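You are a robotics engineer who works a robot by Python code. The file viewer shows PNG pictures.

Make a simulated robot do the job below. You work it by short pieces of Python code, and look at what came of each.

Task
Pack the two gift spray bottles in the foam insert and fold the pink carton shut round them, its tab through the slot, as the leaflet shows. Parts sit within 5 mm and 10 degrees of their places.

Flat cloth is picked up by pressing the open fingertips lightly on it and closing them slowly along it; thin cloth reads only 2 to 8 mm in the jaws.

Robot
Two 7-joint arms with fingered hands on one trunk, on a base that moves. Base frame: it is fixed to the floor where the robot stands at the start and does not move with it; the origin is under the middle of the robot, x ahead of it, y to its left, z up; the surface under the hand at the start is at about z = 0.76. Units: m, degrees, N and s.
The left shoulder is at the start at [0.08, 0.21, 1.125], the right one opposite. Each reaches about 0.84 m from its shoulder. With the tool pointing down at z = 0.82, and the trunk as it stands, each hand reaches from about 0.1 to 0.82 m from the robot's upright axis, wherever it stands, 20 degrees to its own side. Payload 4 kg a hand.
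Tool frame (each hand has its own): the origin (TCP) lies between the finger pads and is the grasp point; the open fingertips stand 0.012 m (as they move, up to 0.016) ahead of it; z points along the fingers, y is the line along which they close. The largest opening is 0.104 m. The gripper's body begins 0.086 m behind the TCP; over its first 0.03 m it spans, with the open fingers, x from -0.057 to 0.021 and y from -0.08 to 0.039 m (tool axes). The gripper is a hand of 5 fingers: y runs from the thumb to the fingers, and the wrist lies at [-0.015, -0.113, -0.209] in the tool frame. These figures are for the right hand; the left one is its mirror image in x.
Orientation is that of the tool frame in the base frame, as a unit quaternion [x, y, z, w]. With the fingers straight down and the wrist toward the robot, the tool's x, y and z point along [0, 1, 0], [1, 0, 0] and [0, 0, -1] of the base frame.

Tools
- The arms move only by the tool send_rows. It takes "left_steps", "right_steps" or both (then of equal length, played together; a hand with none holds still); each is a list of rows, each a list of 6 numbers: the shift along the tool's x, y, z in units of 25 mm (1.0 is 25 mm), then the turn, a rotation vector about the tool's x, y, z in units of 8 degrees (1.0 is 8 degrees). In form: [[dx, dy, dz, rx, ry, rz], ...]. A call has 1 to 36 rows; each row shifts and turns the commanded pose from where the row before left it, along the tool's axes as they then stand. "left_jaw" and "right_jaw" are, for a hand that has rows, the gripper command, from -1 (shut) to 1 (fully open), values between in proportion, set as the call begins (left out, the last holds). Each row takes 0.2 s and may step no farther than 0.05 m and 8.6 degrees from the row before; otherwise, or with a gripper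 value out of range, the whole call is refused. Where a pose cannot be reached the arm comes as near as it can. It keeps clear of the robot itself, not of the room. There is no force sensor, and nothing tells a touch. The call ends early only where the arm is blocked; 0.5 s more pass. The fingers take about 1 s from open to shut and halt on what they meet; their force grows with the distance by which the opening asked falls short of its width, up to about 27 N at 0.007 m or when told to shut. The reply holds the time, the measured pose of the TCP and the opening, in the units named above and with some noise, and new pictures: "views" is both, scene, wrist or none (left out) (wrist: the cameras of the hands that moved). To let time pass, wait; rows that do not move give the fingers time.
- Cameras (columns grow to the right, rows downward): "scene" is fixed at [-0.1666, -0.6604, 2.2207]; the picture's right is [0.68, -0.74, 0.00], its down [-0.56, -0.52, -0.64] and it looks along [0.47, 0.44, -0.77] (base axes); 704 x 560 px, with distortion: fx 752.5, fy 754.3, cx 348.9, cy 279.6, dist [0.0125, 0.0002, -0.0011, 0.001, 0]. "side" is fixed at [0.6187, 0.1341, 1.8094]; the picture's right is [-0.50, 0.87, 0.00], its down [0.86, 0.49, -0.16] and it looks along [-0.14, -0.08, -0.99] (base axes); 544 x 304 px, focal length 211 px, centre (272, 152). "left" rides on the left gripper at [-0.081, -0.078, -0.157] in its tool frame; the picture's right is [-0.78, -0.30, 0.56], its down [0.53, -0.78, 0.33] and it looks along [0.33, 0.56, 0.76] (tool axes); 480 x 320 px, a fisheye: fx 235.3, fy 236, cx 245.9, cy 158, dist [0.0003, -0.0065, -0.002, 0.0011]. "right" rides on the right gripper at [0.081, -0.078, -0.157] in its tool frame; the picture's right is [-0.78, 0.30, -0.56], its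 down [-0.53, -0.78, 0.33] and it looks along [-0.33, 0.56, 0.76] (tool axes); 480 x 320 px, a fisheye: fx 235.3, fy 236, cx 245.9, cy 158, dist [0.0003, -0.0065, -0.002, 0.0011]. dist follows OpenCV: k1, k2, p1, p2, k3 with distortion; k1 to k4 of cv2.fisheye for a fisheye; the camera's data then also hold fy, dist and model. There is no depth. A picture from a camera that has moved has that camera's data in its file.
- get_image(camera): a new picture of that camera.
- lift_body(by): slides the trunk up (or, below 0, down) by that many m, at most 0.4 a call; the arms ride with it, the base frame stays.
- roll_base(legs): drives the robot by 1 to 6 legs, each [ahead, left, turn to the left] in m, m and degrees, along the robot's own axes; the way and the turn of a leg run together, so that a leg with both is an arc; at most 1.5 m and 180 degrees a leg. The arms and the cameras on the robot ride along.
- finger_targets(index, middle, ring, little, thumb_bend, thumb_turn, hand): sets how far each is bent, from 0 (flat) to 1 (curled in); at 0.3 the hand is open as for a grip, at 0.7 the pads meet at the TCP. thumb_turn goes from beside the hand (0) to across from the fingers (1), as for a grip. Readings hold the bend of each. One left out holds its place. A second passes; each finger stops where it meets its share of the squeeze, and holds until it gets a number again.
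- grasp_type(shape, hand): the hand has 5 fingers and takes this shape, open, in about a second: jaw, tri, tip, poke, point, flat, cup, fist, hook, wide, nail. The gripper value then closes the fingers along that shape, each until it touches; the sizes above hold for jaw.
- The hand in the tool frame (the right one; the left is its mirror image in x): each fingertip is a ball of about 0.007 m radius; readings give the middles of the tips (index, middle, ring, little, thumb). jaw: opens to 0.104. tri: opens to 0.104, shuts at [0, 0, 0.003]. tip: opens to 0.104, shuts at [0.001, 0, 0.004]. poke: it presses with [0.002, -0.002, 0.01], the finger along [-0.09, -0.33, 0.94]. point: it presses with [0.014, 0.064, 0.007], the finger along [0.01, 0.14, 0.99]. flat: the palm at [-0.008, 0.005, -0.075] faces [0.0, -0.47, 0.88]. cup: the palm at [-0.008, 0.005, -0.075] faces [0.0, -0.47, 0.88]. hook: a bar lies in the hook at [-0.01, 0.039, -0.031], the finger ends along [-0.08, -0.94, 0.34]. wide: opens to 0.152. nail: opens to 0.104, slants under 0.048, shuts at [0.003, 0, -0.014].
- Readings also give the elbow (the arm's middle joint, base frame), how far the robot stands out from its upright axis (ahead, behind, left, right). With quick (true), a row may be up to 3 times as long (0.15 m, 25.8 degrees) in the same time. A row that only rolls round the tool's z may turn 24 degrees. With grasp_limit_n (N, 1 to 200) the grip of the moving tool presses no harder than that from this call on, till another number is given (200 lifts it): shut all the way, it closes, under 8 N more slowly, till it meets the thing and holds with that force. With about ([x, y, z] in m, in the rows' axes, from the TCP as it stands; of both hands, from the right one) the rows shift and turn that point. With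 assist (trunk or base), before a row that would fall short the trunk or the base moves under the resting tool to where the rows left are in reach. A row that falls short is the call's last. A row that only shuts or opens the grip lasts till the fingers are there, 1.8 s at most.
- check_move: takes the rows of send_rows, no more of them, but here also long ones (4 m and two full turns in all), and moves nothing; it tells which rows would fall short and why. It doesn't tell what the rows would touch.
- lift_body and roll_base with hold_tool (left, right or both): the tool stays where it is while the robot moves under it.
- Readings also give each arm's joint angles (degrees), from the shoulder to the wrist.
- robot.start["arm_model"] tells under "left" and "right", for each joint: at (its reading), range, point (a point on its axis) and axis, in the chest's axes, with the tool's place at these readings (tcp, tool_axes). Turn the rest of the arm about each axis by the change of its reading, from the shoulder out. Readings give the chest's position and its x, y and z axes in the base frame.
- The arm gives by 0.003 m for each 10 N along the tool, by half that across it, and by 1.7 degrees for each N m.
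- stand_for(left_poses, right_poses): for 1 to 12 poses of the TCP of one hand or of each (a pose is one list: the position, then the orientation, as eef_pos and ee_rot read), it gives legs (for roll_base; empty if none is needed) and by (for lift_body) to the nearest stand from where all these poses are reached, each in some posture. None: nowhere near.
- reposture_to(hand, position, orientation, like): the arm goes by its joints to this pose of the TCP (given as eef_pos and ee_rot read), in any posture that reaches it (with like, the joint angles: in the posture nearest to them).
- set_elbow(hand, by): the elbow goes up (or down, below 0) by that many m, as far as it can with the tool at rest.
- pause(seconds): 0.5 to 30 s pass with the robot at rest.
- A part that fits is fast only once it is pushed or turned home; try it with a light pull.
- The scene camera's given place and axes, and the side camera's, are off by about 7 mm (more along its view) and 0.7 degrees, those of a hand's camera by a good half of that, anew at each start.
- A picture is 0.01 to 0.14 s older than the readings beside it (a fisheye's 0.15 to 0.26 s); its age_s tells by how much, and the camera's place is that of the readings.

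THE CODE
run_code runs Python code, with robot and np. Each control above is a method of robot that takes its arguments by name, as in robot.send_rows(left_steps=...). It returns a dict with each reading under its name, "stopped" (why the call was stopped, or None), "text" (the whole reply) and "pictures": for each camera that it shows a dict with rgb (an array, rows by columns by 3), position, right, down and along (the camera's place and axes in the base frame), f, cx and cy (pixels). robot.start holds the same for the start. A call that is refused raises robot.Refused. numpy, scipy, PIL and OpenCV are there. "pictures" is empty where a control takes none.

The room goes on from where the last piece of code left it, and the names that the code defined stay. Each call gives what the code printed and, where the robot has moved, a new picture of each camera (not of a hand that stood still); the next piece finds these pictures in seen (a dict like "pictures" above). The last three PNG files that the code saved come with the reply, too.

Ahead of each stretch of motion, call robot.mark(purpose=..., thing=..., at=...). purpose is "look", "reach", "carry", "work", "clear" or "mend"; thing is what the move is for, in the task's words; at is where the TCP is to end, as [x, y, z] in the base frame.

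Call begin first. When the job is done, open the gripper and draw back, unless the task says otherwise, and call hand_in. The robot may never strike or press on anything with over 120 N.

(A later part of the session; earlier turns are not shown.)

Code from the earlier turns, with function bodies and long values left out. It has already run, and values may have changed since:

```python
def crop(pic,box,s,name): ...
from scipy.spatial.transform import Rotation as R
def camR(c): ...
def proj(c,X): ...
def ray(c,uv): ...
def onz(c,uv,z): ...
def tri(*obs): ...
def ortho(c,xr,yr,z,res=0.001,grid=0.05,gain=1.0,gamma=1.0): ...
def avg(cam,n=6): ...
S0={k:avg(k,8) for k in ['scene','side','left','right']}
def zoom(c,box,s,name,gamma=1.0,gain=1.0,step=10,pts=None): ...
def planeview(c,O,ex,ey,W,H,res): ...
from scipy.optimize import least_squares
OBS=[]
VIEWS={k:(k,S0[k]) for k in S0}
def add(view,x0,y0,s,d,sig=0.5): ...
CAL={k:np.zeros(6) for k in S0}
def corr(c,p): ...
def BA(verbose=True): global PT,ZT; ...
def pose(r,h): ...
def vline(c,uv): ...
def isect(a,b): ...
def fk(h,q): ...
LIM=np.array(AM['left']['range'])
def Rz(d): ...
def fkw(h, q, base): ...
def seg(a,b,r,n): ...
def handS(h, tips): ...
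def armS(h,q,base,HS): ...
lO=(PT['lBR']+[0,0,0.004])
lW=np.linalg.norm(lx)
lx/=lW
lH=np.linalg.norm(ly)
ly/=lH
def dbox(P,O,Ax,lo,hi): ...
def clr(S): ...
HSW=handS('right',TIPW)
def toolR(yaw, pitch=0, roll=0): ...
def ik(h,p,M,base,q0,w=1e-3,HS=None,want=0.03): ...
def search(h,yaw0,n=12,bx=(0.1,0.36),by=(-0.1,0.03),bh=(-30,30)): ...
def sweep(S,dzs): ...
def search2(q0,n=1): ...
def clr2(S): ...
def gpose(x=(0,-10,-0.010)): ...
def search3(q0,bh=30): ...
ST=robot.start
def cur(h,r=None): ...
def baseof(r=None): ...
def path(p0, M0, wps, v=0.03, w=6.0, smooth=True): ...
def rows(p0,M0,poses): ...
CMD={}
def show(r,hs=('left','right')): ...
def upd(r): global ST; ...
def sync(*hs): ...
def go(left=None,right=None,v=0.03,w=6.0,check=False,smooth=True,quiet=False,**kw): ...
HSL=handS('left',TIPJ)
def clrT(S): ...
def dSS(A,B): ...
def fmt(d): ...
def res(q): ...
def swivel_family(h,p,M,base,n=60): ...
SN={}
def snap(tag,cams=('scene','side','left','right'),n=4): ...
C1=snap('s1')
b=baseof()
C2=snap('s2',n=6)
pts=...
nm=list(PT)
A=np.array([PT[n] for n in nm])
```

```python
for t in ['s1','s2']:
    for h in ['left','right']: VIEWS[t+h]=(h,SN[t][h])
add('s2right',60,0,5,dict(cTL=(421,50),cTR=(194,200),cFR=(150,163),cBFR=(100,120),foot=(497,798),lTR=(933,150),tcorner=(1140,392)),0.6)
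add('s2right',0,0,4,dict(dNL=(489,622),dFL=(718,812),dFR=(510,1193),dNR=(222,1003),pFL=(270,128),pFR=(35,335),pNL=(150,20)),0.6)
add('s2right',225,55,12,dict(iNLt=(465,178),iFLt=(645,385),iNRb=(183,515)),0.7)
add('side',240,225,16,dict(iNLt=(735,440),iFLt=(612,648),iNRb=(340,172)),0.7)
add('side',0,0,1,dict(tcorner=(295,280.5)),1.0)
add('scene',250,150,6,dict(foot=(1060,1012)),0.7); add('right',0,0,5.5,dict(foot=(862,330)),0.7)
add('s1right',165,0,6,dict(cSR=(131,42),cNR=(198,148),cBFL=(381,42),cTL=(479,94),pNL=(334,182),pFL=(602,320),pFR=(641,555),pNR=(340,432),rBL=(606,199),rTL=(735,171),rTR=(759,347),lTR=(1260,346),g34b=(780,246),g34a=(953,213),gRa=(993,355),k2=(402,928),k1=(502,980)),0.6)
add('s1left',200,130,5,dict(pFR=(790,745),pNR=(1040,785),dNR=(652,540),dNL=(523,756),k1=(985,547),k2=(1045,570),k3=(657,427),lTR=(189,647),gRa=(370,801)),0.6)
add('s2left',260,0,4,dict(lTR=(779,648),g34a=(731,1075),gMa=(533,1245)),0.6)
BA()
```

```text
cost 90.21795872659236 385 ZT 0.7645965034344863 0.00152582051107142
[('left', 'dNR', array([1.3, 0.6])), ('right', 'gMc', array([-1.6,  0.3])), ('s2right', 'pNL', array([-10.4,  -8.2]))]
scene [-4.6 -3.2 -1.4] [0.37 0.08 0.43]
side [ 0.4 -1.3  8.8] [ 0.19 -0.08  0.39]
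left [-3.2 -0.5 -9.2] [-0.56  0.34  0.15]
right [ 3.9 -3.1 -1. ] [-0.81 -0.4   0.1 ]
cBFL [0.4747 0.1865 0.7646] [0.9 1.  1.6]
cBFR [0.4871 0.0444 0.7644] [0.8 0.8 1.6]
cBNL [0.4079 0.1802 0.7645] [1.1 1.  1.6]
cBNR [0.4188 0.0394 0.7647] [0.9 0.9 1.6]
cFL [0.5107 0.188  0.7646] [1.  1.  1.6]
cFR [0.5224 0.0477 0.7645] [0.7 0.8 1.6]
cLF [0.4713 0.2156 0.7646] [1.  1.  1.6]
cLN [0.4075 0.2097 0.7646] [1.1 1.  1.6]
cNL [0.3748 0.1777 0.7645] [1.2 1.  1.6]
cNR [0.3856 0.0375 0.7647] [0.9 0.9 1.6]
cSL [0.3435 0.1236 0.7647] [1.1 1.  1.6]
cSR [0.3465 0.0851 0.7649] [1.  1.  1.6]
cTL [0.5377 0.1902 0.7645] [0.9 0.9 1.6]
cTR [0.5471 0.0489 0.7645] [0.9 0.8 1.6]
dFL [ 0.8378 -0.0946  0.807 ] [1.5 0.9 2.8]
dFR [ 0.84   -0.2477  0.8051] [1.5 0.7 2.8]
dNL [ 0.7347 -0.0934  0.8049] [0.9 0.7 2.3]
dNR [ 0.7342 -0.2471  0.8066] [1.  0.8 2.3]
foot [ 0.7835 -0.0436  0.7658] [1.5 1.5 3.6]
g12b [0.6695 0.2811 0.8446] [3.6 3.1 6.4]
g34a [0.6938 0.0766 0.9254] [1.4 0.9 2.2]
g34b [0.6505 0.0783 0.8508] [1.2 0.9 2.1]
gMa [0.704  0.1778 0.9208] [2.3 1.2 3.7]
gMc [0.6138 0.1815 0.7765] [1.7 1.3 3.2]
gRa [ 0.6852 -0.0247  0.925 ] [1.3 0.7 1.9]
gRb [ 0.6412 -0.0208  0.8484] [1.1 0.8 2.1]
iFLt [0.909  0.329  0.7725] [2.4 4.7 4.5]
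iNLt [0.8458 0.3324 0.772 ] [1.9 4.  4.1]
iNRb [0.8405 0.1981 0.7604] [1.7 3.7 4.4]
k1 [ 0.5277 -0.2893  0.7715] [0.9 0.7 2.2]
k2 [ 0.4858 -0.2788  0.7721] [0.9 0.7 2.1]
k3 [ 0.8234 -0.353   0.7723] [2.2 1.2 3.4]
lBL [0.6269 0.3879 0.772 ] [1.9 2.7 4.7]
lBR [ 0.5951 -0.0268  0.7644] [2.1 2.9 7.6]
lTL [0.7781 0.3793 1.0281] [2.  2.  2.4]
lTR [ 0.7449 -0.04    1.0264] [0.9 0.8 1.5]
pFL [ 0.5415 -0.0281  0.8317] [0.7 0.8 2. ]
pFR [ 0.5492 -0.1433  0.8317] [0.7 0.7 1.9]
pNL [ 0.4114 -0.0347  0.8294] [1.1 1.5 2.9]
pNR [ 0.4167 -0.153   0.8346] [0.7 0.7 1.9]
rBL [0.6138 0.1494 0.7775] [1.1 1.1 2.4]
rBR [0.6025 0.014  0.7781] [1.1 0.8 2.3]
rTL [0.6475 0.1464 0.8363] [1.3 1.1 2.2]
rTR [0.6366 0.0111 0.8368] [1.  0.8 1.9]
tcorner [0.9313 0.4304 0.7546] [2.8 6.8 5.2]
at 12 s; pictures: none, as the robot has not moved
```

```python
OBS[:]=[o for o in OBS if not(o[0]=='s2right' and o[1]=='pNL')]
BA(False); print(ZT,{k:((v[:3]*1000).round(1),np.degrees(v[3:]).round(2)) for k,v in CAL.items()})
def cc(tag,k): return corr((S0 if tag=='s0' else SN[tag])[k],CAL[k])
c=cc('s2','right')
lO=PT['lBR'].copy(); lO[2]=ZT+0.002; lx=PT['lTL']-PT['lTR']; lx[2]=0; lW=np.linalg.norm(lx); lx/=lW; ly=PT['lTR']-lO; ly-=lx*(ly@lx); lH=np.linalg.norm(ly); ly/=lH; lz=np.cross(lx,ly)
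if lz[0]<0: lz=-lz
LAx=np.array([lx,ly,lz]); lb=np.cross(lx,[0,0,1]); print(lO,lx,ly,lb,lW,lH)
def onplane(c,uv,p0,n):
    d=ray(c,uv); o=np.asarray(c['position']); return o+d*((p0-o)@n)/(d@n)
def za(a,b): return (60+a/5,b/5)
for foot,ups in [((627,615),[(680,470),(812,182)]),((925,330),[(1000,215),(1082,88)])]:
    F=onz(c,za(*foot),ZT+0.002); print('foot',F.round(4),((F-lO)@lx).round(3),((F-lO)@lb).round(3))
    for u in ups:
        X=onplane(c,za(*u),F,lx); print('  ',X.round(4),((X-lO)@lb).round(3),((X-lO)@LAx.T).round(3))
print('plate',onz(c,za(497,798),ZT+0.002).round(4),onz(c,za(995,293),ZT+0.002).round(4))
print('far edge',[onz(c,uv,ZT).round(4) for uv in [za(855,990),za(1030,625),(680/4,1275/4)]])
ortho(c,(0.80,0.97),(0.15,0.47),ZT+0.013,res=0.0003,grid=0.02,gain=2.5,gamma=0.6).save('a.png')
ortho(cc('s0','side'),(0.80,0.97),(0.15,0.47),ZT+0.013,res=0.0003,grid=0.02,gain=2.5,gamma=0.6).save('b.png')
# room corner from right cam + scene
for uc in [(325.3,170),(319.5,5)]:
    for ur in [za(1200,358),za(1395,247)]:
        print('corner',isect(vline(c,ur),vline(cc('s0','scene'),uc)).round(4))
zoom(cc('s2','scene'),(270,60,580,330),4,'c.png',gain=2.2,gamma=0.7,step=20)
```

```text
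0.7643263676800627 {'scene': (array([-4.4, -3.6, -1.2]), array([0.35, 0.07, 0.41])), 'side': (array([ 0.1, -1.5,  8.7]), array([ 0.19, -0.07,  0.36])), 'left': (array([-2.7, -0.4, -9.2]), array([-0.56,  0.32,  0.14])), 'right': (array([ 3.7, -2.9, -0.8]), array([-0.8 , -0.37,  0.08]))}
[ 0.59506631 -0.02702309  0.76632637] [0.07849452 0.99691455 0.        ] [ 0.49949998 -0.03932936  0.86542069] [ 0.99691455 -0.07849452  0.        ] 0.4205811651160843 0.3002381447185892
foot [0.7807 0.0416 0.7663] 0.083 0.18
   [0.7579 0.0434 0.8403] 0.157 [0.083 0.143 0.099]
   [0.7283 0.0457 0.9477] 0.127 [0.083 0.221 0.019]
foot [0.8014 0.2898 0.7663] 0.332 0.181
   [0.7814 0.2913 0.8425] 0.161 [0.332 0.146 0.101]
   [0.7606 0.293  0.9159] 0.14 [0.332 0.2   0.046]
plate [ 0.7835 -0.045   0.7663] [0.8179 0.3629 0.7663]
far edge [array([ 0.9296, -0.0146,  0.7643]), array([0.928 , 0.1915, 0.7643]), array([ 0.928 , -0.254 ,  0.7643])]
corner [0.9347 0.4378]
corner [0.9388 0.4418]
corner [0.9346 0.4372]
corner [0.9386 0.4412]
at 12 s; pictures: a.png, b.png, c.png
```

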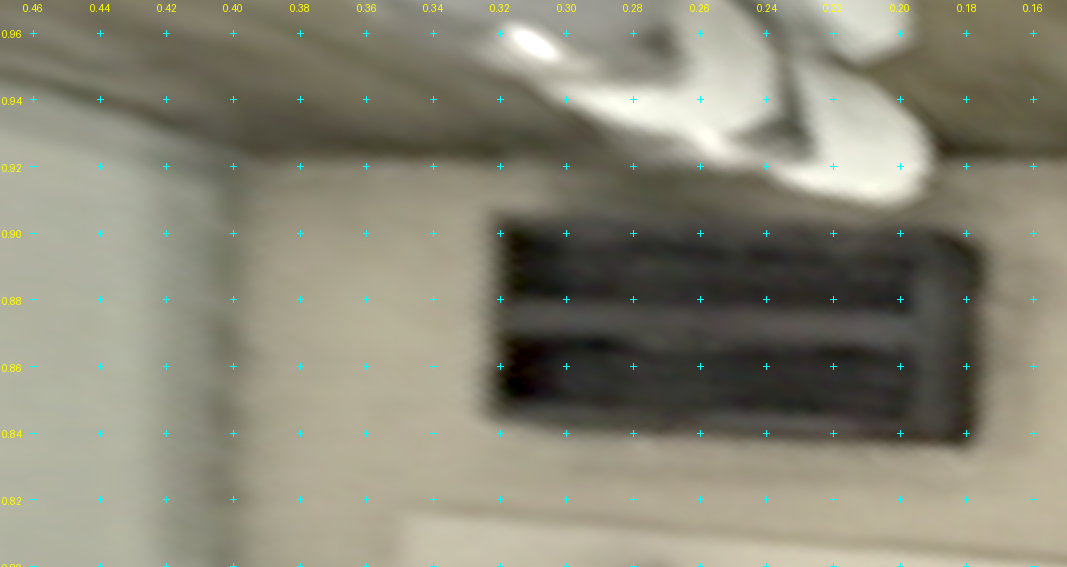

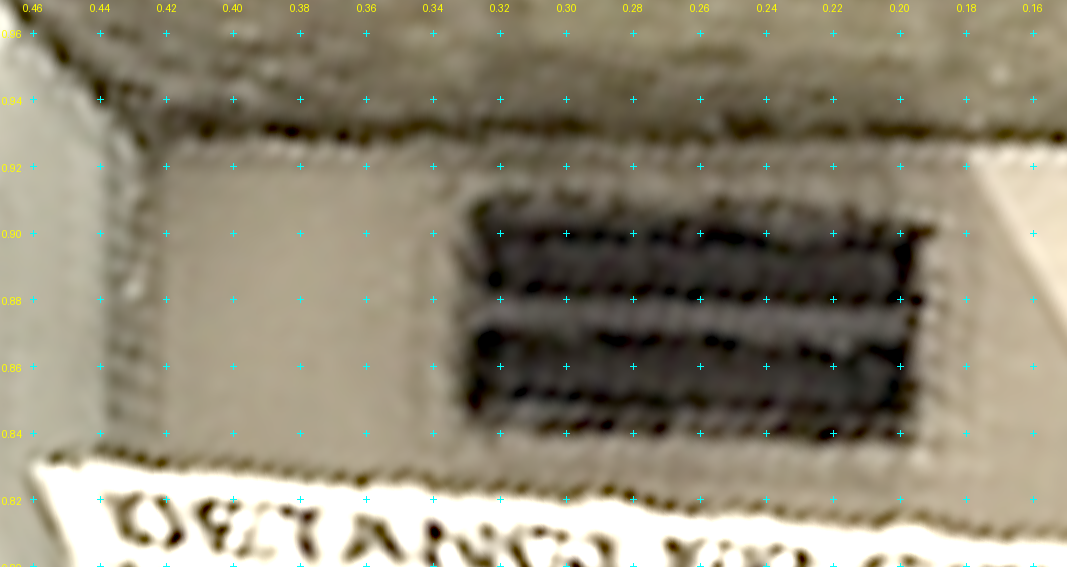

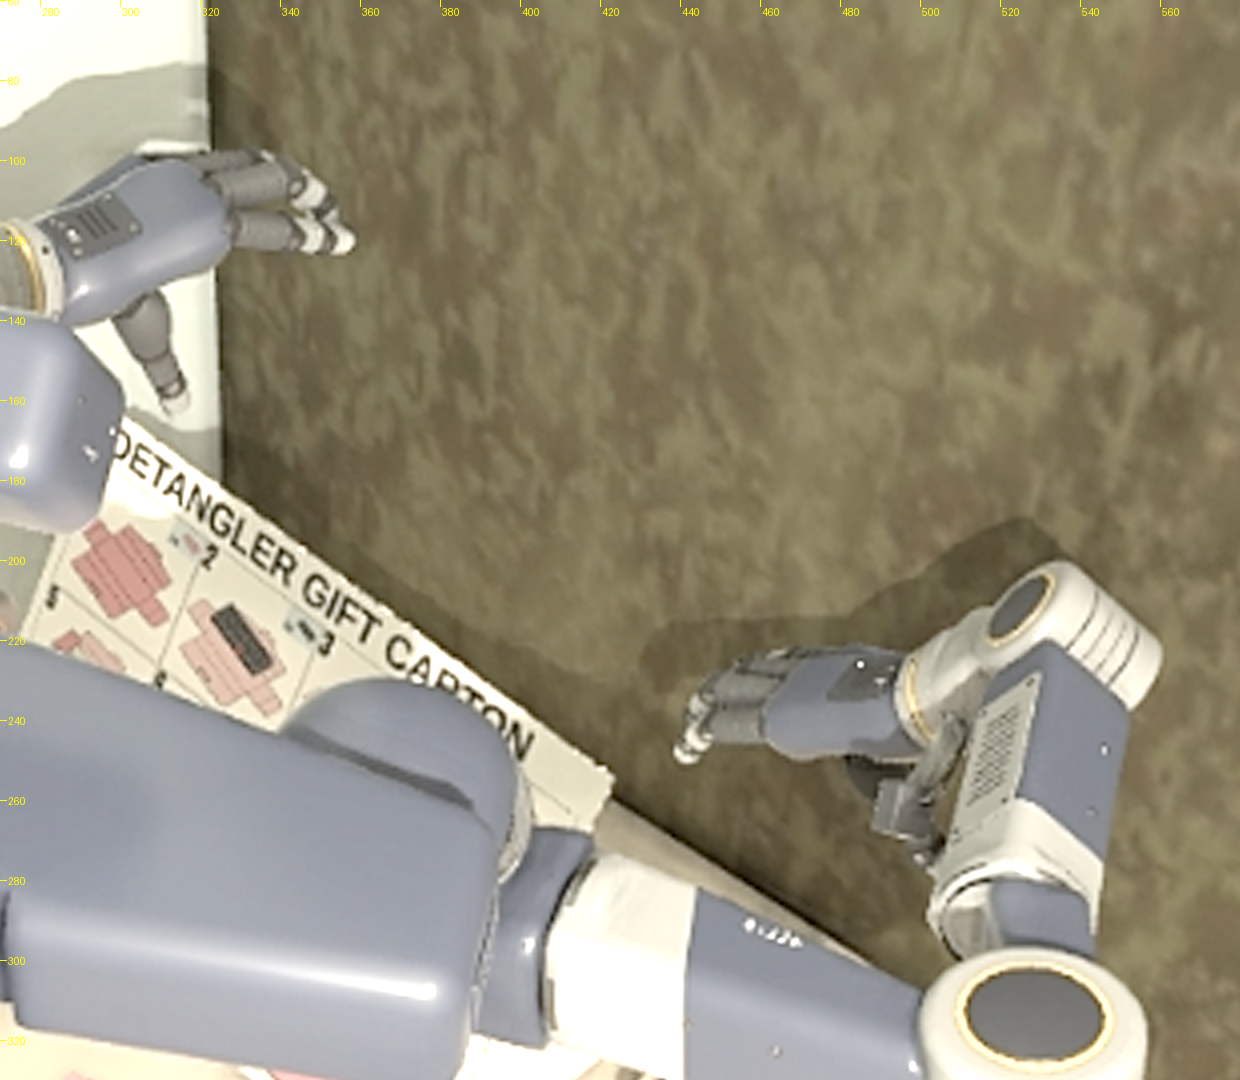

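```python
WALLX=0.937; WALLY=0.439
ribs=[]
for s in (0.083,0.335):
    F=lO+s*lx+0.181*lb; Ap=lO+s*lx+0.24*ly; ribs.append(np.linspace(F,Ap,40))
ribs=np.vstack(ribs)
def clr(S):
    P=S[:,:3]; r=S[:,3]
    return dict(leaf=(dbox(P,lO,LAx,(0,0,0),(lW,lH,0.004))-r).min(),rib=(np.linalg.norm(P[:,None]-ribs[None],axis=2).min(1)-r-0.002).min(),wx=(WALLX-P[:,0]-r).min(),wy=(WALLY-P[:,1]-r).min())
def clr2(S):
    P=S[:,:3]; r=S[:,3]; d=clr(S); I=np.eye(3); z=np.zeros(3)
    d['blades']=min((dbox(P,z,I,(0.725,-0.26,0.7),(0.852,-0.082,0.808))-r).min(),(dbox(P,z,I,(0.75,-0.23,0.7),(0.83,-0.11,0.85))-r).min())
    return d
TIPW=np.array(ST['right_fingertips']); HSW=handS('right',TIPW)
b=baseof(); IC=np.array([0.874,0.261])
def gpose(x):
    M=toolR(88+x[0],0,x[1]); return np.array([IC[0]+x[2],IC[1],ZT+0.0095])+M@[0,0,0.0135],M
def ikz(h,p,M,base,q0,ez):
    def res(q):
        pp,MM,pts,_=fkw(h,q,base); return np.r_[(pp-p)*100,R.from_matrix(MM@M.T).as_rotvec()*20,(pts[3,2]-ez)*3,(q-q0)*1e-4]
    s=least_squares(res,np.clip(q0,LIM[:,0]+1,LIM[:,1]-1),bounds=(LIM[:,0],LIM[:,1]),max_nfev=60); return s.x,np.abs(s.fun[:3]).max()/100
qg0=np.array([23,87,-134,67,146,-15,-65.])
for x in [(0,-3,-0.008),(0,-5,-0.008),(0,-7,-0.008),(-3,-3,-0.008),(3,-6,-0.008)]:
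    pg,Mg=gpose(x); print(x)
    for d in [(0,0,0),(0,0,0.018),(-0.004,-0.12,0.022)]:
        q,e=ikz('right',pg+d,Mg,b,qg0,1.16); print('  ',d,q.round(0),round(e,4),fmt(clr2(armS('right',q,b,HSW))))
pg,Mg=gpose((0,-5,-0.008))
for ez in [1.02,1.06,1.1,1.14,1.18]:
    print(ez)
    for d in [(0,0,0),(-0.004,-0.12,0.022),(-0.008,-0.22,0.03)]:
        q,e=ikz('right',pg+d,Mg,b,np.array([40,80,-110,75,120,-30,-50.]),ez); print('  ',d,q.round(0),round(e,4),fmt(clr2(armS('right',q,b,HSW))))
```

```text
(0, -3, -0.008)
   (0, 0, 0) [  26.   85. -130.   67.  133.  -18.  -46.] 0.0 {'leaf': 0.036, 'rib': 0.051, 'wx': 0.015, 'wy': 0.087, 'blades': 0.219}
   (0, 0, 0.018) [  28.   86. -125.   70.  123.  -21.  -38.] 0.0 {'leaf': 0.027, 'rib': 0.056, 'wx': 0.015, 'wy': 0.087, 'blades': 0.224}
   (-0.004, -0.12, 0.022) [  51.   86. -124.   84.  119.  -23.  -48.] 0.0 {'leaf': 0.029, 'rib': 0.016, 'wx': 0.019, 'wy': 0.207, 'blades': 0.13}
(0, -5, -0.008)
   (0, 0, 0) [  26.   85. -130.   69.  125.  -16.  -40.] 0.0 {'leaf': 0.033, 'rib': 0.05, 'wx': 0.017, 'wy': 0.087, 'blades': 0.219}
   (0, 0, 0.018) [  28.   86. -125.   71.  115.  -20.  -32.] 0.0 {'leaf': 0.024, 'rib': 0.055, 'wx': 0.017, 'wy': 0.087, 'blades': 0.224}
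   (-0.004, -0.12, 0.022) [  51.   86. -124.   86.  113.  -21.  -44.] 0.0 {'leaf': 0.027, 'rib': 0.011, 'wx': 0.021, 'wy': 0.207, 'blades': 0.13}
(0, -7, -0.008)
   (0, 0, 0) [  26.   85. -130.   70.  116.  -14.  -32.] 0.0 {'leaf': 0.03, 'rib': 0.049, 'wx': 0.018, 'wy': 0.087, 'blades': 0.219}
   (0, 0, 0.018) [  29.   86. -125.   73.  107.  -18.  -26.] 0.0 {'leaf': 0.021, 'rib': 0.054, 'wx': 0.018, 'wy': 0.087, 'blades': 0.224}
   (-0.004, -0.12, 0.022) [  52.   86. -124.   87.  106.  -20.  -39.] 0.0 {'leaf': 0.024, 'rib': 0.006, 'wx': 0.022, 'wy': 0.207, 'blades': 0.13}
(-3, -3, -0.008)
   (0, 0, 0) [  26.   85. -130.   69.  125.  -16.  -36.] 0.0 {'leaf': 0.032, 'rib': 0.053, 'wx': 0.012, 'wy': 0.087, 'blades': 0.219}
   (0, 0, 0.018) [  28.   86. -125.   71.  115.  -20.  -29.] 0.0 {'leaf': 0.023, 'rib': 0.058, 'wx': 0.012, 'wy': 0.087, 'blades': 0.224}
   (-0.004, -0.12, 0.022) [  51.   86. -124.   86.  113.  -21.  -40.] 0.0 {'leaf': 0.025, 'rib': 0.015, 'wx': 0.016, 'wy': 0.207, 'blades': 0.13}
(3, -6, -0.008)
   (0, 0, 0) [  26.   85. -130.   68.  130.  -17.  -47.] 0.0 {'leaf': 0.036, 'rib': 0.048, 'wx': 0.018, 'wy': 0.086, 'blades': 0.219}
   (0, 0, 0.018) [  28.   86. -125.   71.  120.  -20.  -40.] 0.0 {'leaf': 0.027, 'rib': 0.053, 'wx': 0.018, 'wy': 0.086, 'blades': 0.224}
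   (-0.004, -0.12, 0.022) [  51.   86. -124.   85.  116.  -22.  -50.] 0.0 {'leaf': 0.029, 'rib': 0.01, 'wx': 0.022, 'wy': 0.206, 'blades': 0.13}
1.02
   (0, 0, 0) [ 36.  60. -91.  69.  75. -43. -30.] 0.0 {'leaf': -0.006, 'rib': 0.049, 'wx': 0.017, 'wy': 0.087, 'blades': 0.101}
   (-0.004, -0.12, 0.022) [ 61.  59. -96.  86.  78. -49. -39.] 0.0 {'leaf': 0.02, 'rib': 0.011, 'wx': 0.021, 'wy': 0.207, 'blades': 0.108}
   (-0.008, -0.22, 0.03) [ 80.  59. -98.  92.  85. -56. -54.] 0.0 {'leaf': 0.026, 'rib': 0.066, 'wx': 0.025, 'wy': 0.307, 'blades': 0.03}
1.06
   (0, 0, 0) [  35.   67. -102.   69.   85.  -35.  -28.] 0.0 {'leaf': 0.005, 'rib': 0.05, 'wx': 0.017, 'wy': 0.087, 'blades': 0.139}
   (-0.004, -0.12, 0.022) [  60.   67. -104.   86.   86.  -41.  -38.] 0.0 {'leaf': 0.025, 'rib': 0.011, 'wx': 0.021, 'wy': 0.207, 'blades': 0.13}
   (-0.008, -0.22, 0.03) [  78.   67. -105.   92.   93.  -47.  -54.] 0.0 {'leaf': 0.026, 'rib': 0.066, 'wx': 0.025, 'wy': 0.307, 'blades': 0.03}
1.1
   (0, 0, 0) [  32.   75. -113.   69.   96.  -28.  -28.] 0.0 {'leaf': 0.023, 'rib': 0.05, 'wx': 0.017, 'wy': 0.087, 'blades': 0.18}
   (-0.004, -0.12, 0.022) [  57.   75. -112.   86.   94.  -33.  -37.] 0.0 {'leaf': 0.027, 'rib': 0.011, 'wx': 0.021, 'wy': 0.207, 'blades': 0.13}
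   (-0.008, -0.22, 0.03) [  76.   75. -112.   92.  101.  -39.  -55.] 0.0 {'leaf': 0.026, 'rib': 0.066, 'wx': 0.025, 'wy': 0.307, 'blades': 0.03}
1.14
   (0, 0, 0) [  29.   82. -124.   69.  112.  -20.  -33.] 0.0 {'leaf': 0.033, 'rib': 0.05, 'wx': 0.017, 'wy': 0.087, 'blades': 0.209}
   (-0.004, -0.12, 0.022) [  53.   82. -120.   86.  105.  -25.  -40.] 0.0 {'leaf': 0.027, 'rib': 0.011, 'wx': 0.021, 'wy': 0.207, 'blades': 0.13}
   (-0.008, -0.22, 0.03) [  72.   82. -119.   92.  113.  -32.  -59.] 0.0 {'leaf': 0.026, 'rib': 0.066, 'wx': 0.025, 'wy': 0.307, 'blades': 0.03}
1.18
   (0, 0, 0) [  23.   89. -137.   69.  145.  -13.  -53.] 0.0 {'leaf': 0.033, 'rib': 0.05, 'wx': 0.017, 'wy': 0.087, 'blades': 0.228}
   (-0.004, -0.12, 0.022) [  49.   89. -129.   86.  124.  -17.  -50.] 0.0 {'leaf': 0.027, 'rib': 0.011, 'wx': 0.021, 'wy': 0.207, 'blades': 0.13}
   (-0.008, -0.22, 0.03) [  68.   89. -127.   92.  129.  -24.  -68.] 0.0 {'leaf': 0.026, 'rib': 0.066, 'wx': 0.025, 'wy': 0.307, 'blades': 0.03}
at 12 s; pictures: none, as the robot has not moved
```

```python
pg,Mg=gpose((1,-3,-0.008)); print(pg)
wps=[(pg+[-0.008,-0.29,0.095],Mg),(pg+[-0.002,-0.22,0.028],Mg)]
pl=path(*CMD['right'],wps+[(pg+[0,-0.12,0.021],Mg),(pg+[0,0,0.02],Mg)],v=0.025)
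q=np.array(ST['right_joint angles'])
for p,M in pl:
    q,e=ikz('right',p,M,b,q,1.18); print(p.round(3),q.round(0),fmt(clr2(armS('right',q,b,HSW))))
robot.mark(purpose='reach',thing='foam insert',at=pg.round(4).tolist())
go(right=wps,v=0.025)
print(fmt(clr2(armS('right',ST['right_joint angles'],baseof(),HSW))))
```

```text
[0.86670643 0.26098767 0.76034487]
[ 0.841 -0.104  0.947] [ 99.  91. -94.  97. 125. -69. -77.] {'leaf': 0.077, 'rib': 0.108, 'wx': 0.044, 'wy': 0.449, 'blades': 0.104}
[ 0.845 -0.09   0.928] [ 97.  91. -98.  97. 125. -64. -76.] {'leaf': 0.084, 'rib': 0.102, 'wx': 0.039, 'wy': 0.436, 'blades': 0.086}
[ 0.85  -0.075  0.909] [  94.   91. -102.   96.  124.  -59.  -75.] {'leaf': 0.089, 'rib': 0.096, 'wx': 0.034, 'wy': 0.422, 'blades': 0.069}
[ 0.853 -0.06   0.891] [  91.   91. -106.   96.  124.  -55.  -73.] {'leaf': 0.089, 'rib': 0.091, 'wx': 0.03, 'wy': 0.407, 'blades': 0.052}
[ 0.856 -0.045  0.873] [  88.   90. -109.   95.  124.  -50.  -72.] {'leaf': 0.07, 'rib': 0.089, 'wx': 0.026, 'wy': 0.392, 'blades': 0.037}
[ 0.859 -0.029  0.855] [  84.   90. -113.   94.  125.  -45.  -70.] {'leaf': 0.053, 'rib': 0.088, 'wx': 0.023, 'wy': 0.377, 'blades': 0.025}
[ 0.861 -0.013  0.836] [  80.   90. -117.   93.  127.  -40.  -71.] {'leaf': 0.042, 'rib': 0.085, 'wx': 0.021, 'wy': 0.36, 'blades': 0.023}
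[0.862 0.005 0.814] [  75.   90. -122.   91.  130.  -35.  -73.] {'leaf': 0.036, 'rib': 0.081, 'wx': 0.019, 'wy': 0.343, 'blades': 0.015}
[0.864 0.023 0.797] [  70.   89. -125.   89.  134.  -31.  -74.] {'leaf': 0.035, 'rib': 0.078, 'wx': 0.018, 'wy': 0.325, 'blades': 0.014}
[0.865 0.041 0.788] [  66.   89. -127.   88.  136.  -28.  -74.] {'leaf': 0.036, 'rib': 0.072, 'wx': 0.017, 'wy': 0.307, 'blades': 0.031}
[0.865 0.06  0.786] [  62.   89. -128.   87.  136.  -26.  -71.] {'leaf': 0.037, 'rib': 0.055, 'wx': 0.016, 'wy': 0.288, 'blades': 0.05}
[0.866 0.079 0.784] [  59.   89. -128.   86.  135.  -24.  -69.] {'leaf': 0.037, 'rib': 0.039, 'wx': 0.016, 'wy': 0.269, 'blades': 0.069}
[0.866 0.099 0.783] [  55.   89. -129.   85.  135.  -23.  -66.] {'leaf': 0.036, 'rib': 0.026, 'wx': 0.015, 'wy': 0.249, 'blades': 0.089}
[0.867 0.12  0.782] [  51.   89. -129.   84.  135.  -21.  -63.] {'leaf': 0.036, 'rib': 0.018, 'wx': 0.015, 'wy': 0.228, 'blades': 0.109}
[0.867 0.141 0.781] [  48.   89. -129.   83.  134.  -20.  -59.] {'leaf': 0.035, 'rib': 0.02, 'wx': 0.015, 'wy': 0.207, 'blades': 0.13}
[0.867 0.163 0.781] [  44.   89. -129.   81.  134.  -20.  -56.] {'leaf': 0.033, 'rib': 0.031, 'wx': 0.015, 'wy': 0.185, 'blades': 0.153}
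[0.867 0.186 0.781] [  39.   89. -129.   79.  134.  -19.  -54.] {'leaf': 0.032, 'rib': 0.049, 'wx': 0.015, 'wy': 0.161, 'blades': 0.176}
[0.867 0.211 0.781] [  35.   89. -130.   76.  134.  -19.  -51.] {'leaf': 0.03, 'rib': 0.055, 'wx': 0.015, 'wy': 0.137, 'blades': 0.2}
[0.867 0.235 0.78 ] [  30.   89. -130.   73.  136.  -18.  -50.] {'leaf': 0.029, 'rib': 0.056, 'wx': 0.015, 'wy': 0.113, 'blades': 0.218}
[0.867 0.261 0.78 ] [  25.   89. -131.   69.  138.  -19.  -49.] {'leaf': 0.027, 'rib': 0.056, 'wx': 0.015, 'wy': 0.087, 'blades': 0.234}
right 10 rows; err mm [-0.7  0.8  1. ] deg [ 0.1 -0.1 -0. ]
t 14.6 stopped None base [ 0.33   0.058 30.085  1.17 ]
right [0.864, 0.0418, 0.7893] [0.009, 1.0, 0.001, 0.027] gap 0.152 q [71.9, 80.6, -116.5, 88.9, 113.8, -36.3, -61.2] elbow [0.711, -0.2954, 1.1325]
{'leaf': 0.032, 'rib': 0.071, 'wx': 0.019, 'wy': 0.307, 'blades': 0.031}
at 15 s; pictures: scene, right, side
```

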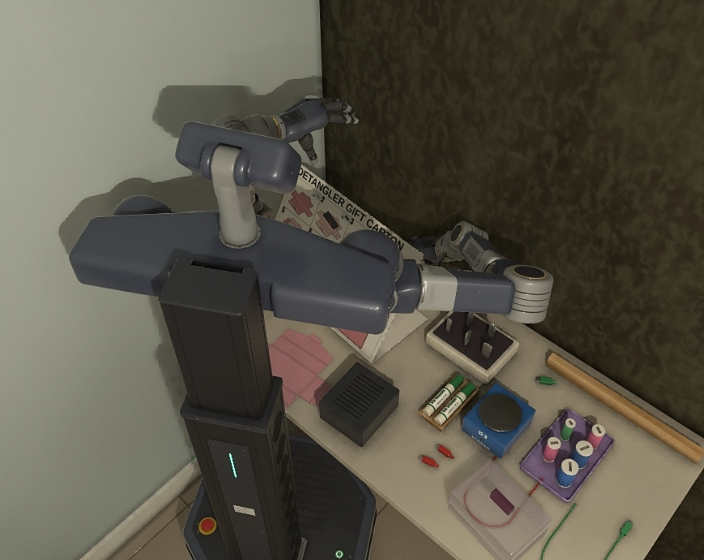

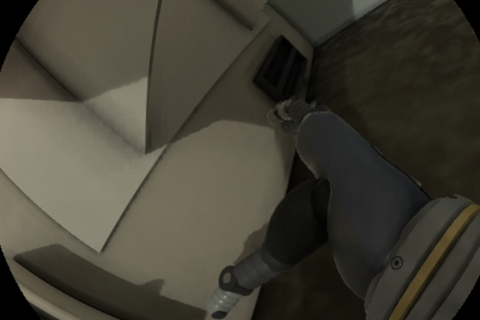

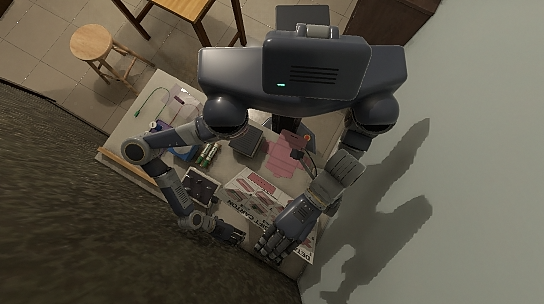

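```python
def jac(h,q,base):
    p,M,pts,axs=fkw(h,q,base); return p,M,np.r_[np.cross(axs,p-pts).T,axs.T]
def track(h,q,base,poses,Wt_=np.ones(7)):
    q=np.array(q,float); out=[]
    for P_,M_ in poses:
        for _ in range(6):
            p,M,J=jac(h,q,base); e=np.r_[P_-p,R.from_matrix(M_@M.T).as_rotvec()]
            Wi=1/Wt_.copy()
            for k in range(3):
                Jw=J*Wi; dq=np.degrees(Wi*(J.T@np.linalg.solve(Jw@J.T+1e-6*np.eye(6),e*0.6)))
                bad=((q+dq<LIM[:,0])&(dq<0))|((q+dq>LIM[:,1])&(dq>0))
                if not bad.any(): break
                Wi[bad]=1e-4
            q=np.clip(q+dq,LIM[:,0],LIM[:,1])
        out.append(q.copy())
    return out
pl0=path(*cur('right',SN['s2']['st']),wps,v=0.025)
print(track('right',SN['s2']['st']['right_joint angles'],b,pl0)[-1].round(1),ST['right_joint angles'])
pl=path(*CMD['right'],[(pg+[0,-0.12,0.021],Mg),(pg+[0,0,0.02],Mg),(pg,Mg)],v=0.025)
for (p,M),q in zip(pl,track('right',ST['right_joint angles'],b,pl)): print(p.round(3),q.round(0),fkw('right',q,b)[2][3].round(3),fmt(clr2(armS('right',q,b,HSW))))
C3=snap('s3',('right','side','scene'),n=6); c=C3['right']
pts=np.vstack([ribs[::4],[[0.928,y,ZT] for y in np.arange(-0.05,0.45,0.05)],[PT['foot']]])
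zoom(c,(60,0,360,320),3.5,'a.png',gain=2,gamma=0.7,pts=proj(c,pts))
zoom(c,(240,20,330,125),10,'b.png',gain=2.5,gamma=0.6,step=5)
ortho(c,(0.80,0.97),(0.15,0.47),ZT+0.011,res=0.0003,grid=0.02,gain=2.5,gamma=0.6).save('c.png')
```

```text
[  71.8   79.9 -116.3   88.   114.   -36.8  -61.8] [71.9, 80.6, -116.5, 88.9, 113.8, -36.3, -61.2]
[0.865 0.059 0.786] [  68.   80. -117.   87.  113.  -35.  -59.] [ 0.724 -0.283  1.128] {'leaf': 0.036, 'rib': 0.056, 'wx': 0.017, 'wy': 0.289, 'blades': 0.049}
[0.866 0.079 0.785] [  65.   80. -117.   87.  112.  -33.  -56.] [ 0.735 -0.269  1.128] {'leaf': 0.036, 'rib': 0.04, 'wx': 0.016, 'wy': 0.269, 'blades': 0.068}
[0.866 0.099 0.783] [  61.   80. -117.   85.  112.  -32.  -53.] [ 0.747 -0.254  1.129] {'leaf': 0.036, 'rib': 0.026, 'wx': 0.016, 'wy': 0.249, 'blades': 0.088}
[0.867 0.12  0.782] [  57.   80. -118.   84.  111.  -30.  -50.] [ 0.758 -0.237  1.13 ] {'leaf': 0.036, 'rib': 0.018, 'wx': 0.015, 'wy': 0.228, 'blades': 0.109}
[0.867 0.141 0.781] [  53.   81. -118.   83.  110.  -29.  -46.] [ 0.768 -0.219  1.131] {'leaf': 0.035, 'rib': 0.02, 'wx': 0.015, 'wy': 0.207, 'blades': 0.13}
[0.867 0.167 0.781] [  48.   81. -118.   81.  110.  -28.  -43.] [ 0.779 -0.196  1.133] {'leaf': 0.033, 'rib': 0.034, 'wx': 0.015, 'wy': 0.181, 'blades': 0.157}
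[0.867 0.199 0.781] [  43.   81. -118.   78.  109.  -27.  -39.] [ 0.789 -0.167  1.133] {'leaf': 0.031, 'rib': 0.056, 'wx': 0.015, 'wy': 0.149, 'blades': 0.181}
[0.867 0.229 0.781] [  37.   81. -117.   74.  109.  -27.  -36.] [ 0.795 -0.139  1.133] {'leaf': 0.029, 'rib': 0.056, 'wx': 0.015, 'wy': 0.119, 'blades': 0.196}
[0.867 0.252 0.781] [  33.   81. -117.   71.  109.  -27.  -35.] [ 0.798 -0.118  1.131] {'leaf': 0.027, 'rib': 0.057, 'wx': 0.015, 'wy': 0.096, 'blades': 0.205}
[0.867 0.261 0.78 ] [  31.   80. -116.   69.  109.  -27.  -34.] [ 0.799 -0.109  1.13 ] {'leaf': 0.027, 'rib': 0.056, 'wx': 0.015, 'wy': 0.087, 'blades': 0.209}
[0.867 0.261 0.76 ] [  31.   77. -117.   67.  109.  -26.  -36.] [ 0.796 -0.106  1.115] {'leaf': 0.032, 'rib': 0.051, 'wx': 0.015, 'wy': 0.087, 'blades': 0.195}
at 15 s; pictures: a.png, b.png, c.png
```

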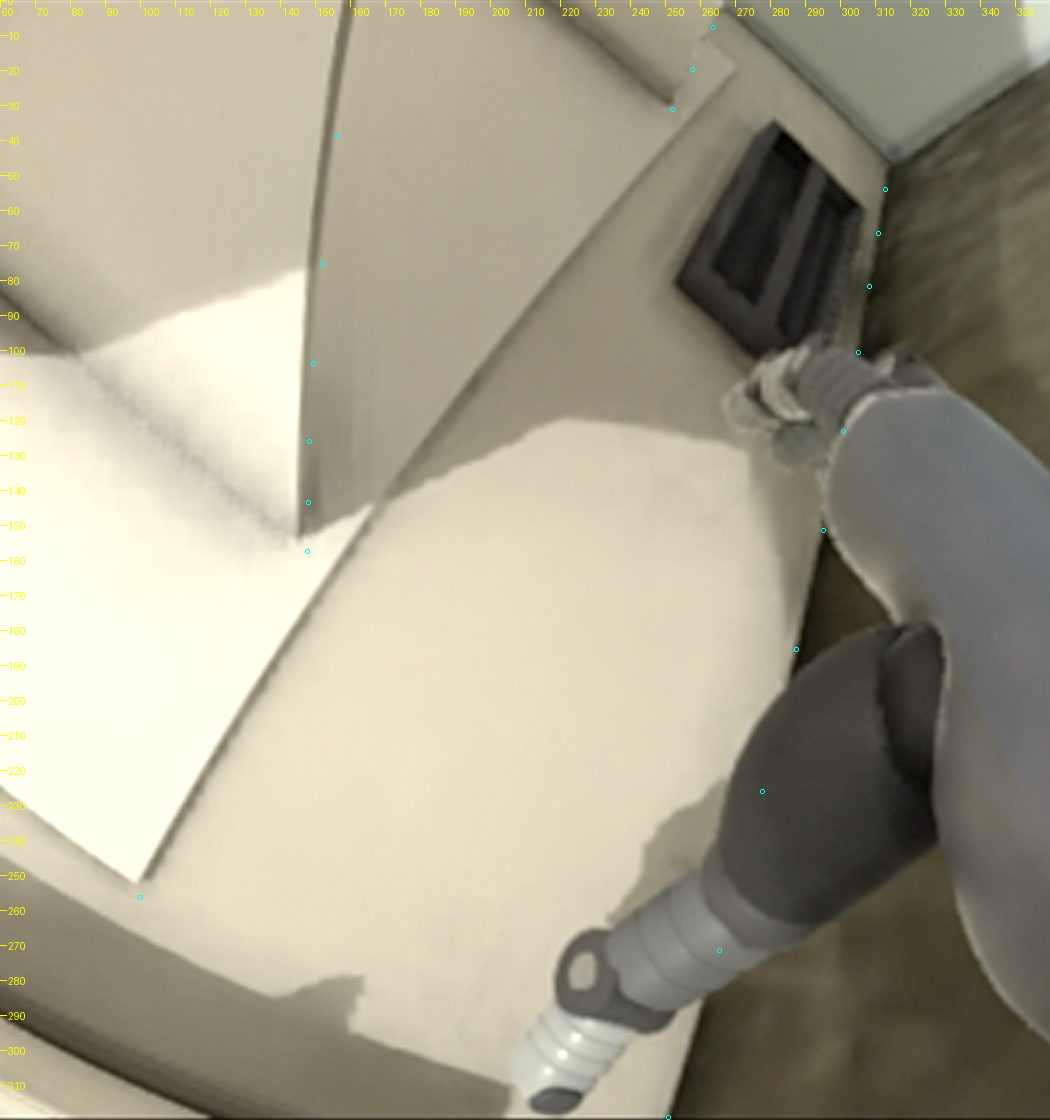

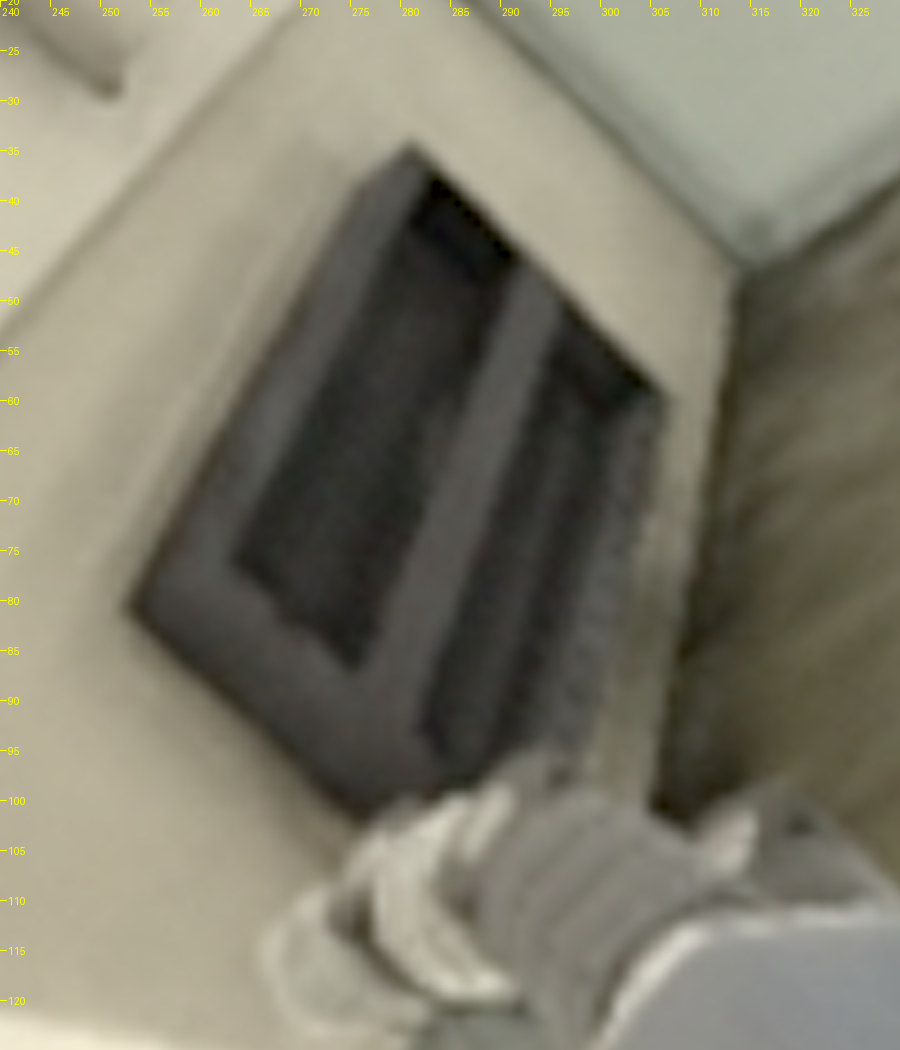

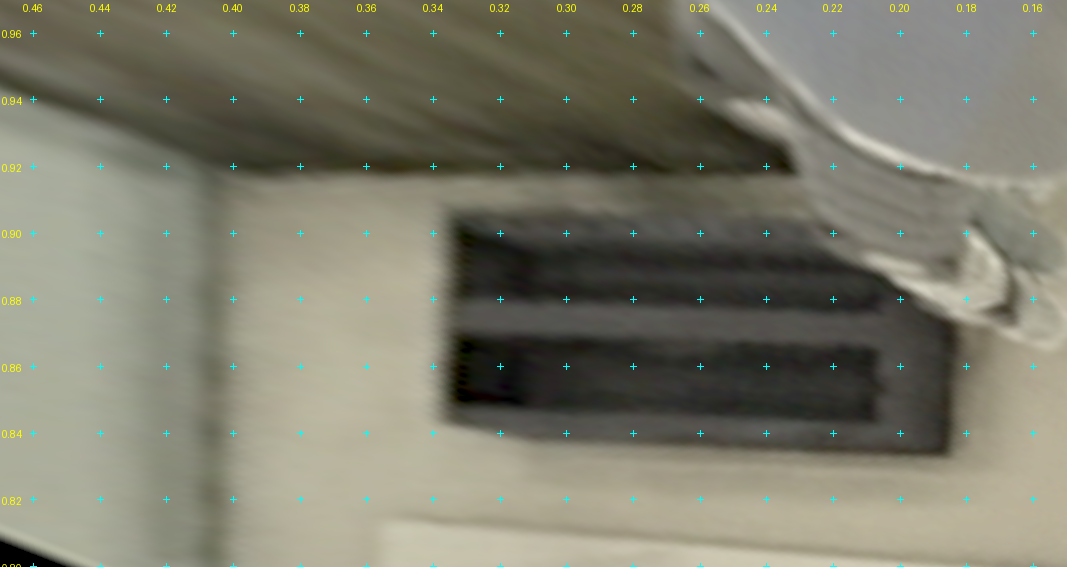

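```python
VIEWS['s3right']=('right',SN['s3']['right'])
add('s3right',240,20,10,dict(iNLt=(410,143),iFLt=(668,398),iNRb=(123,606),iNLb=(355,185)),0.6)
add('s3right',60,0,3.5,dict(foot=(138,884),ribf=(298,540),foot2=(738,66),ribf2=(675,105)),0.7)
add('s2right',60,0,5,dict(ribf=(627,615),foot2=(995,293),ribf2=(925,330)),0.7)
OBS[:]=[o for o in OBS if o[1]!='iNLb']
BA(False); print(ZT,{k:((v[:3]*1000).round(1),np.degrees(v[3:]).round(2)) for k,v in CAL.items()})
for n in ['iNLt','iFLt','iNRb','foot','foot2','ribf','ribf2','tcorner','lTR']: print(n,PT[n].round(4))
c=cc('s3','right')
zb=lambda a,b:(240+a/10,20+b/10)
Pb=onz(c,zb(355,185),ZT); print('NLb',Pb.round(4),'NRb',onz(c,zb(123,606),ZT).round(4))
for hh in [0.010,0.012,0.014,0.016]: print(hh,[onz(c,zb(*u),ZT+hh).round(4)[:2] for u in [(410,143),(668,398),(230,562),(358,672)]])
```

```text
0.7643567784094596 {'scene': (array([-3.1, -2.8, -1.6]), array([0.37, 0.03, 0.42])), 'side': (array([-0.6, -0.2,  9.1]), array([ 0.28, -0.04,  0.29])), 'left': (array([-2.5, -0.5, -9.1]), array([-0.61,  0.32,  0.14])), 'right': (array([ 4. , -0.6,  0.3]), array([-0.54, -0.48,  0.19]))}
iNLt [0.8431 0.3308 0.7766]
iFLt [0.9054 0.3274 0.777 ]
iNRb [0.8375 0.1977 0.7646]
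foot [ 0.7834 -0.0421  0.7637]
foot2 [0.813  0.3321 0.7853]
ribf [0.7799 0.0417 0.7657]
ribf2 [0.7995 0.2678 0.7818]
tcorner [0.9305 0.4304 0.7543]
lTR [ 0.7461 -0.0403  1.0251]
NLb [0.8421 0.3307 0.7644] NRb [0.8375 0.1986 0.7644]
0.01 [array([0.844, 0.337]), array([0.9073, 0.3348]), array([0.8443, 0.2069]), array([0.8665, 0.2072])]
0.012 [array([0.8432, 0.3327]), array([0.9057, 0.3305]), array([0.8435, 0.2041]), array([0.8655, 0.2044])]
0.014 [array([0.8424, 0.3283]), array([0.9042, 0.3261]), array([0.8427, 0.2013]), array([0.8644, 0.2015])]
0.016 [array([0.8415, 0.3239]), array([0.9026, 0.3218]), array([0.8418, 0.1984]), array([0.8633, 0.1987])]
at 15 s; pictures: none, as the robot has not moved
```

```python
Mg=toolR(88.5,0,-3); pg=np.array([0.8665,0.2645,ZT+0.004])
robot.mark(purpose='reach',thing='foam insert',at=pg.round(4).tolist())
go(right=[([0.8668,0.141,0.7825],Mg),([0.8665,0.2645,0.780],Mg)],v=0.025,right_jaw=0.93)
print(fmt(clr2(armS('right',ST['right_joint angles'],baseof(),HSW))),ST['right_fingertips'],ST['right_bend'])
C4=snap('s4',('right',),n=6); c=C4['right']
def boxpts(cen,head,L,W,z0,z1):
    a=np.array([np.cos(np.radians(head)),np.sin(np.radians(head))]); n=np.array([a[1],-a[0]])
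    return np.array([[*(cen+s*L/2*a+t*W/2*n),z] for z in(z0,z1) for s in(-1,1) for t in(-1,1)])
def tipsW(h,r=None):
    r=r or ST; p,M=cur(h,r); return np.array(r[h+'_fingertips'])@M.T+p
zoom(c,(140,70,340,320),4,'a.png',gain=2.5,gamma=0.6,pts=proj(c,np.vstack([boxpts(np.array([0.8715,0.2645]),88.2,0.132,0.063,ZT,ZT+0.013),tipsW('right')])))
print(tipsW('right').round(4))
```

```text
right 10 rows; err mm [ 0.8  0.4 -0.2] deg [-0.1  0.1 -0.1]
t 17.1 stopped None base [ 0.33   0.058 30.08   1.171]
right [0.8673, 0.2649, 0.7798] [0.014, 1.0, -0.001, 0.025] gap 0.1474 q [30.9, 81.1, -116.7, 69.8, 108.7, -26.7, -32.2] elbow [0.7978, -0.1072, 1.1319]
{'leaf': 0.024, 'rib': 0.058, 'wx': 0.015, 'wy': 0.084, 'blades': 0.214} [[0.0059, 0.0797, -0.0121], [-0.0112, 0.0815, -0.0105], [-0.0276, 0.081, -0.0151], [-0.0447, 0.0762, -0.0346], [0.0001, -0.0808, -0.0128]] [0.17, 0.18, 0.15, 0.02, 0.0, 1.0]
[[0.863  0.3448 0.7915]
 [0.8802 0.3461 0.7907]
 [0.8964 0.3451 0.7962]
 [0.9123 0.3399 0.8165]
 [0.8643 0.1842 0.7927]]
at 17 s; pictures: scene, right, side, a.png
```

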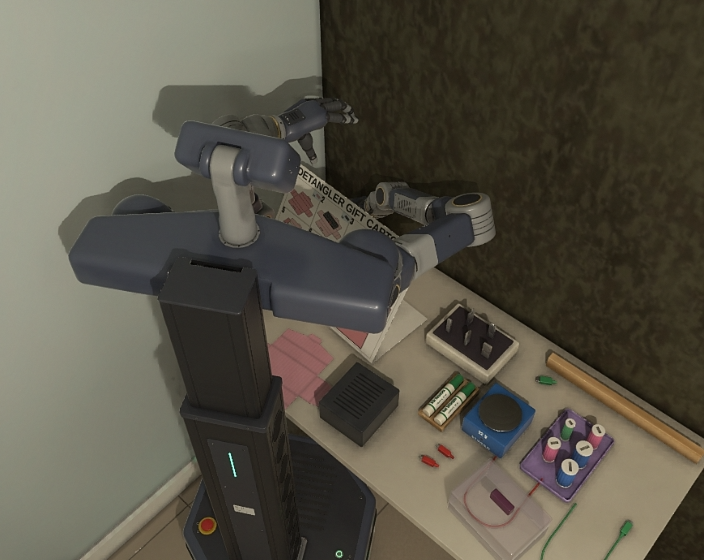

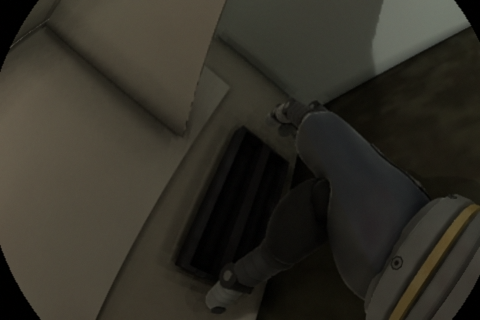

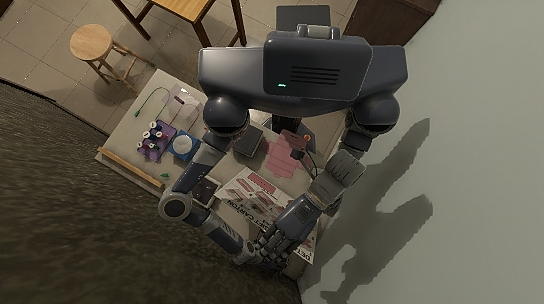

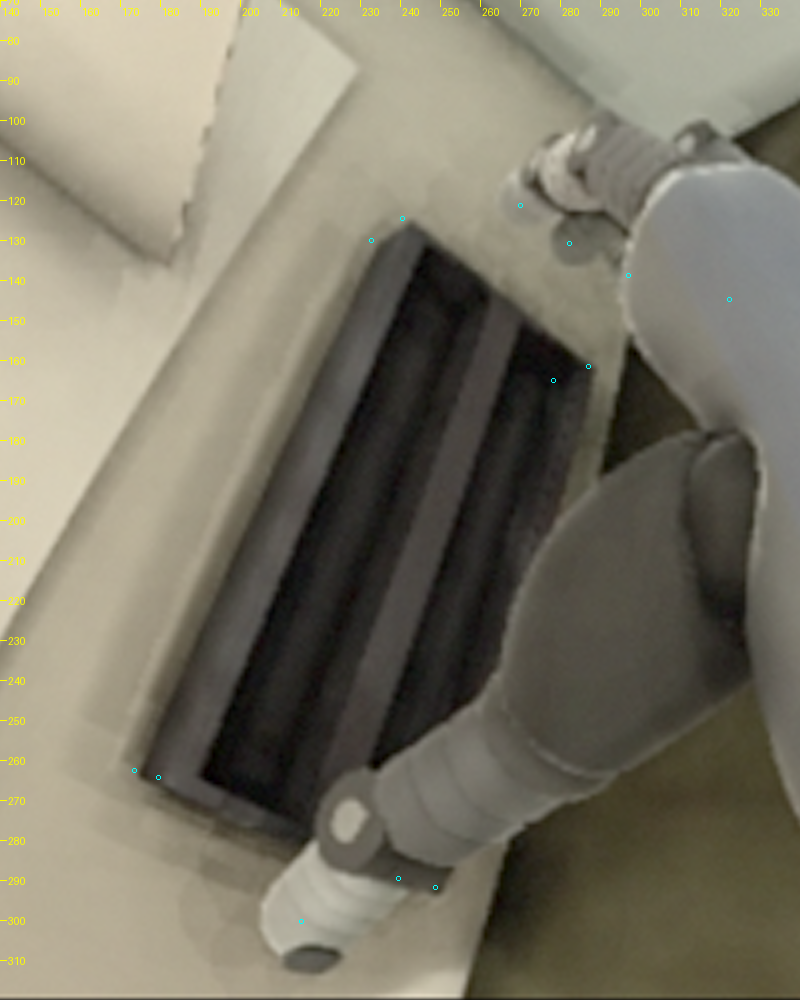

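```python
pg=np.array([0.8665,0.2645,0.7665])
go(right=[(pg,Mg)],v=0.007,quiet=True)
upd(robot.send_rows(right_steps=[[0]*6],right_jaw=0.55,grasp_limit_n=6)); show(ST,['right'])
print(tipsW('right').round(4),ST['right_bend'])
C5=snap('s5',('right',),n=4); c=C5['right']
zoom(c,(140,70,340,320),4,'a.png',gain=2.5,gamma=0.6,pts=proj(c,np.vstack([boxpts(np.array([0.8715,0.2645]),88.2,0.132,0.063,ZT,ZT+0.013),tipsW('right')])))
```

```text
right 2 rows; err mm [ 0.5 -0.8  1.6] deg [0. 0. 0.]
t 19.0 stopped None base [ 0.329  0.058 30.08   1.172]
right [0.8677, 0.2648, 0.7696] [0.013, 1.0, 0.001, 0.026] gap 0.1306 q [30.7, 79.1, -116.6, 68.4, 108.1, -26.1, -33.4] elbow [0.7976, -0.1056, 1.1241]
[[0.8632 0.3374 0.7759]
 [0.8804 0.3376 0.7747]
 [0.8965 0.337  0.7781]
 [0.9109 0.3267 0.7949]
 [0.8636 0.1917 0.7764]] [0.22, 0.22, 0.21, 0.24, 0.0, 1.0]
at 19 s; pictures: scene, right, side, a.png
```

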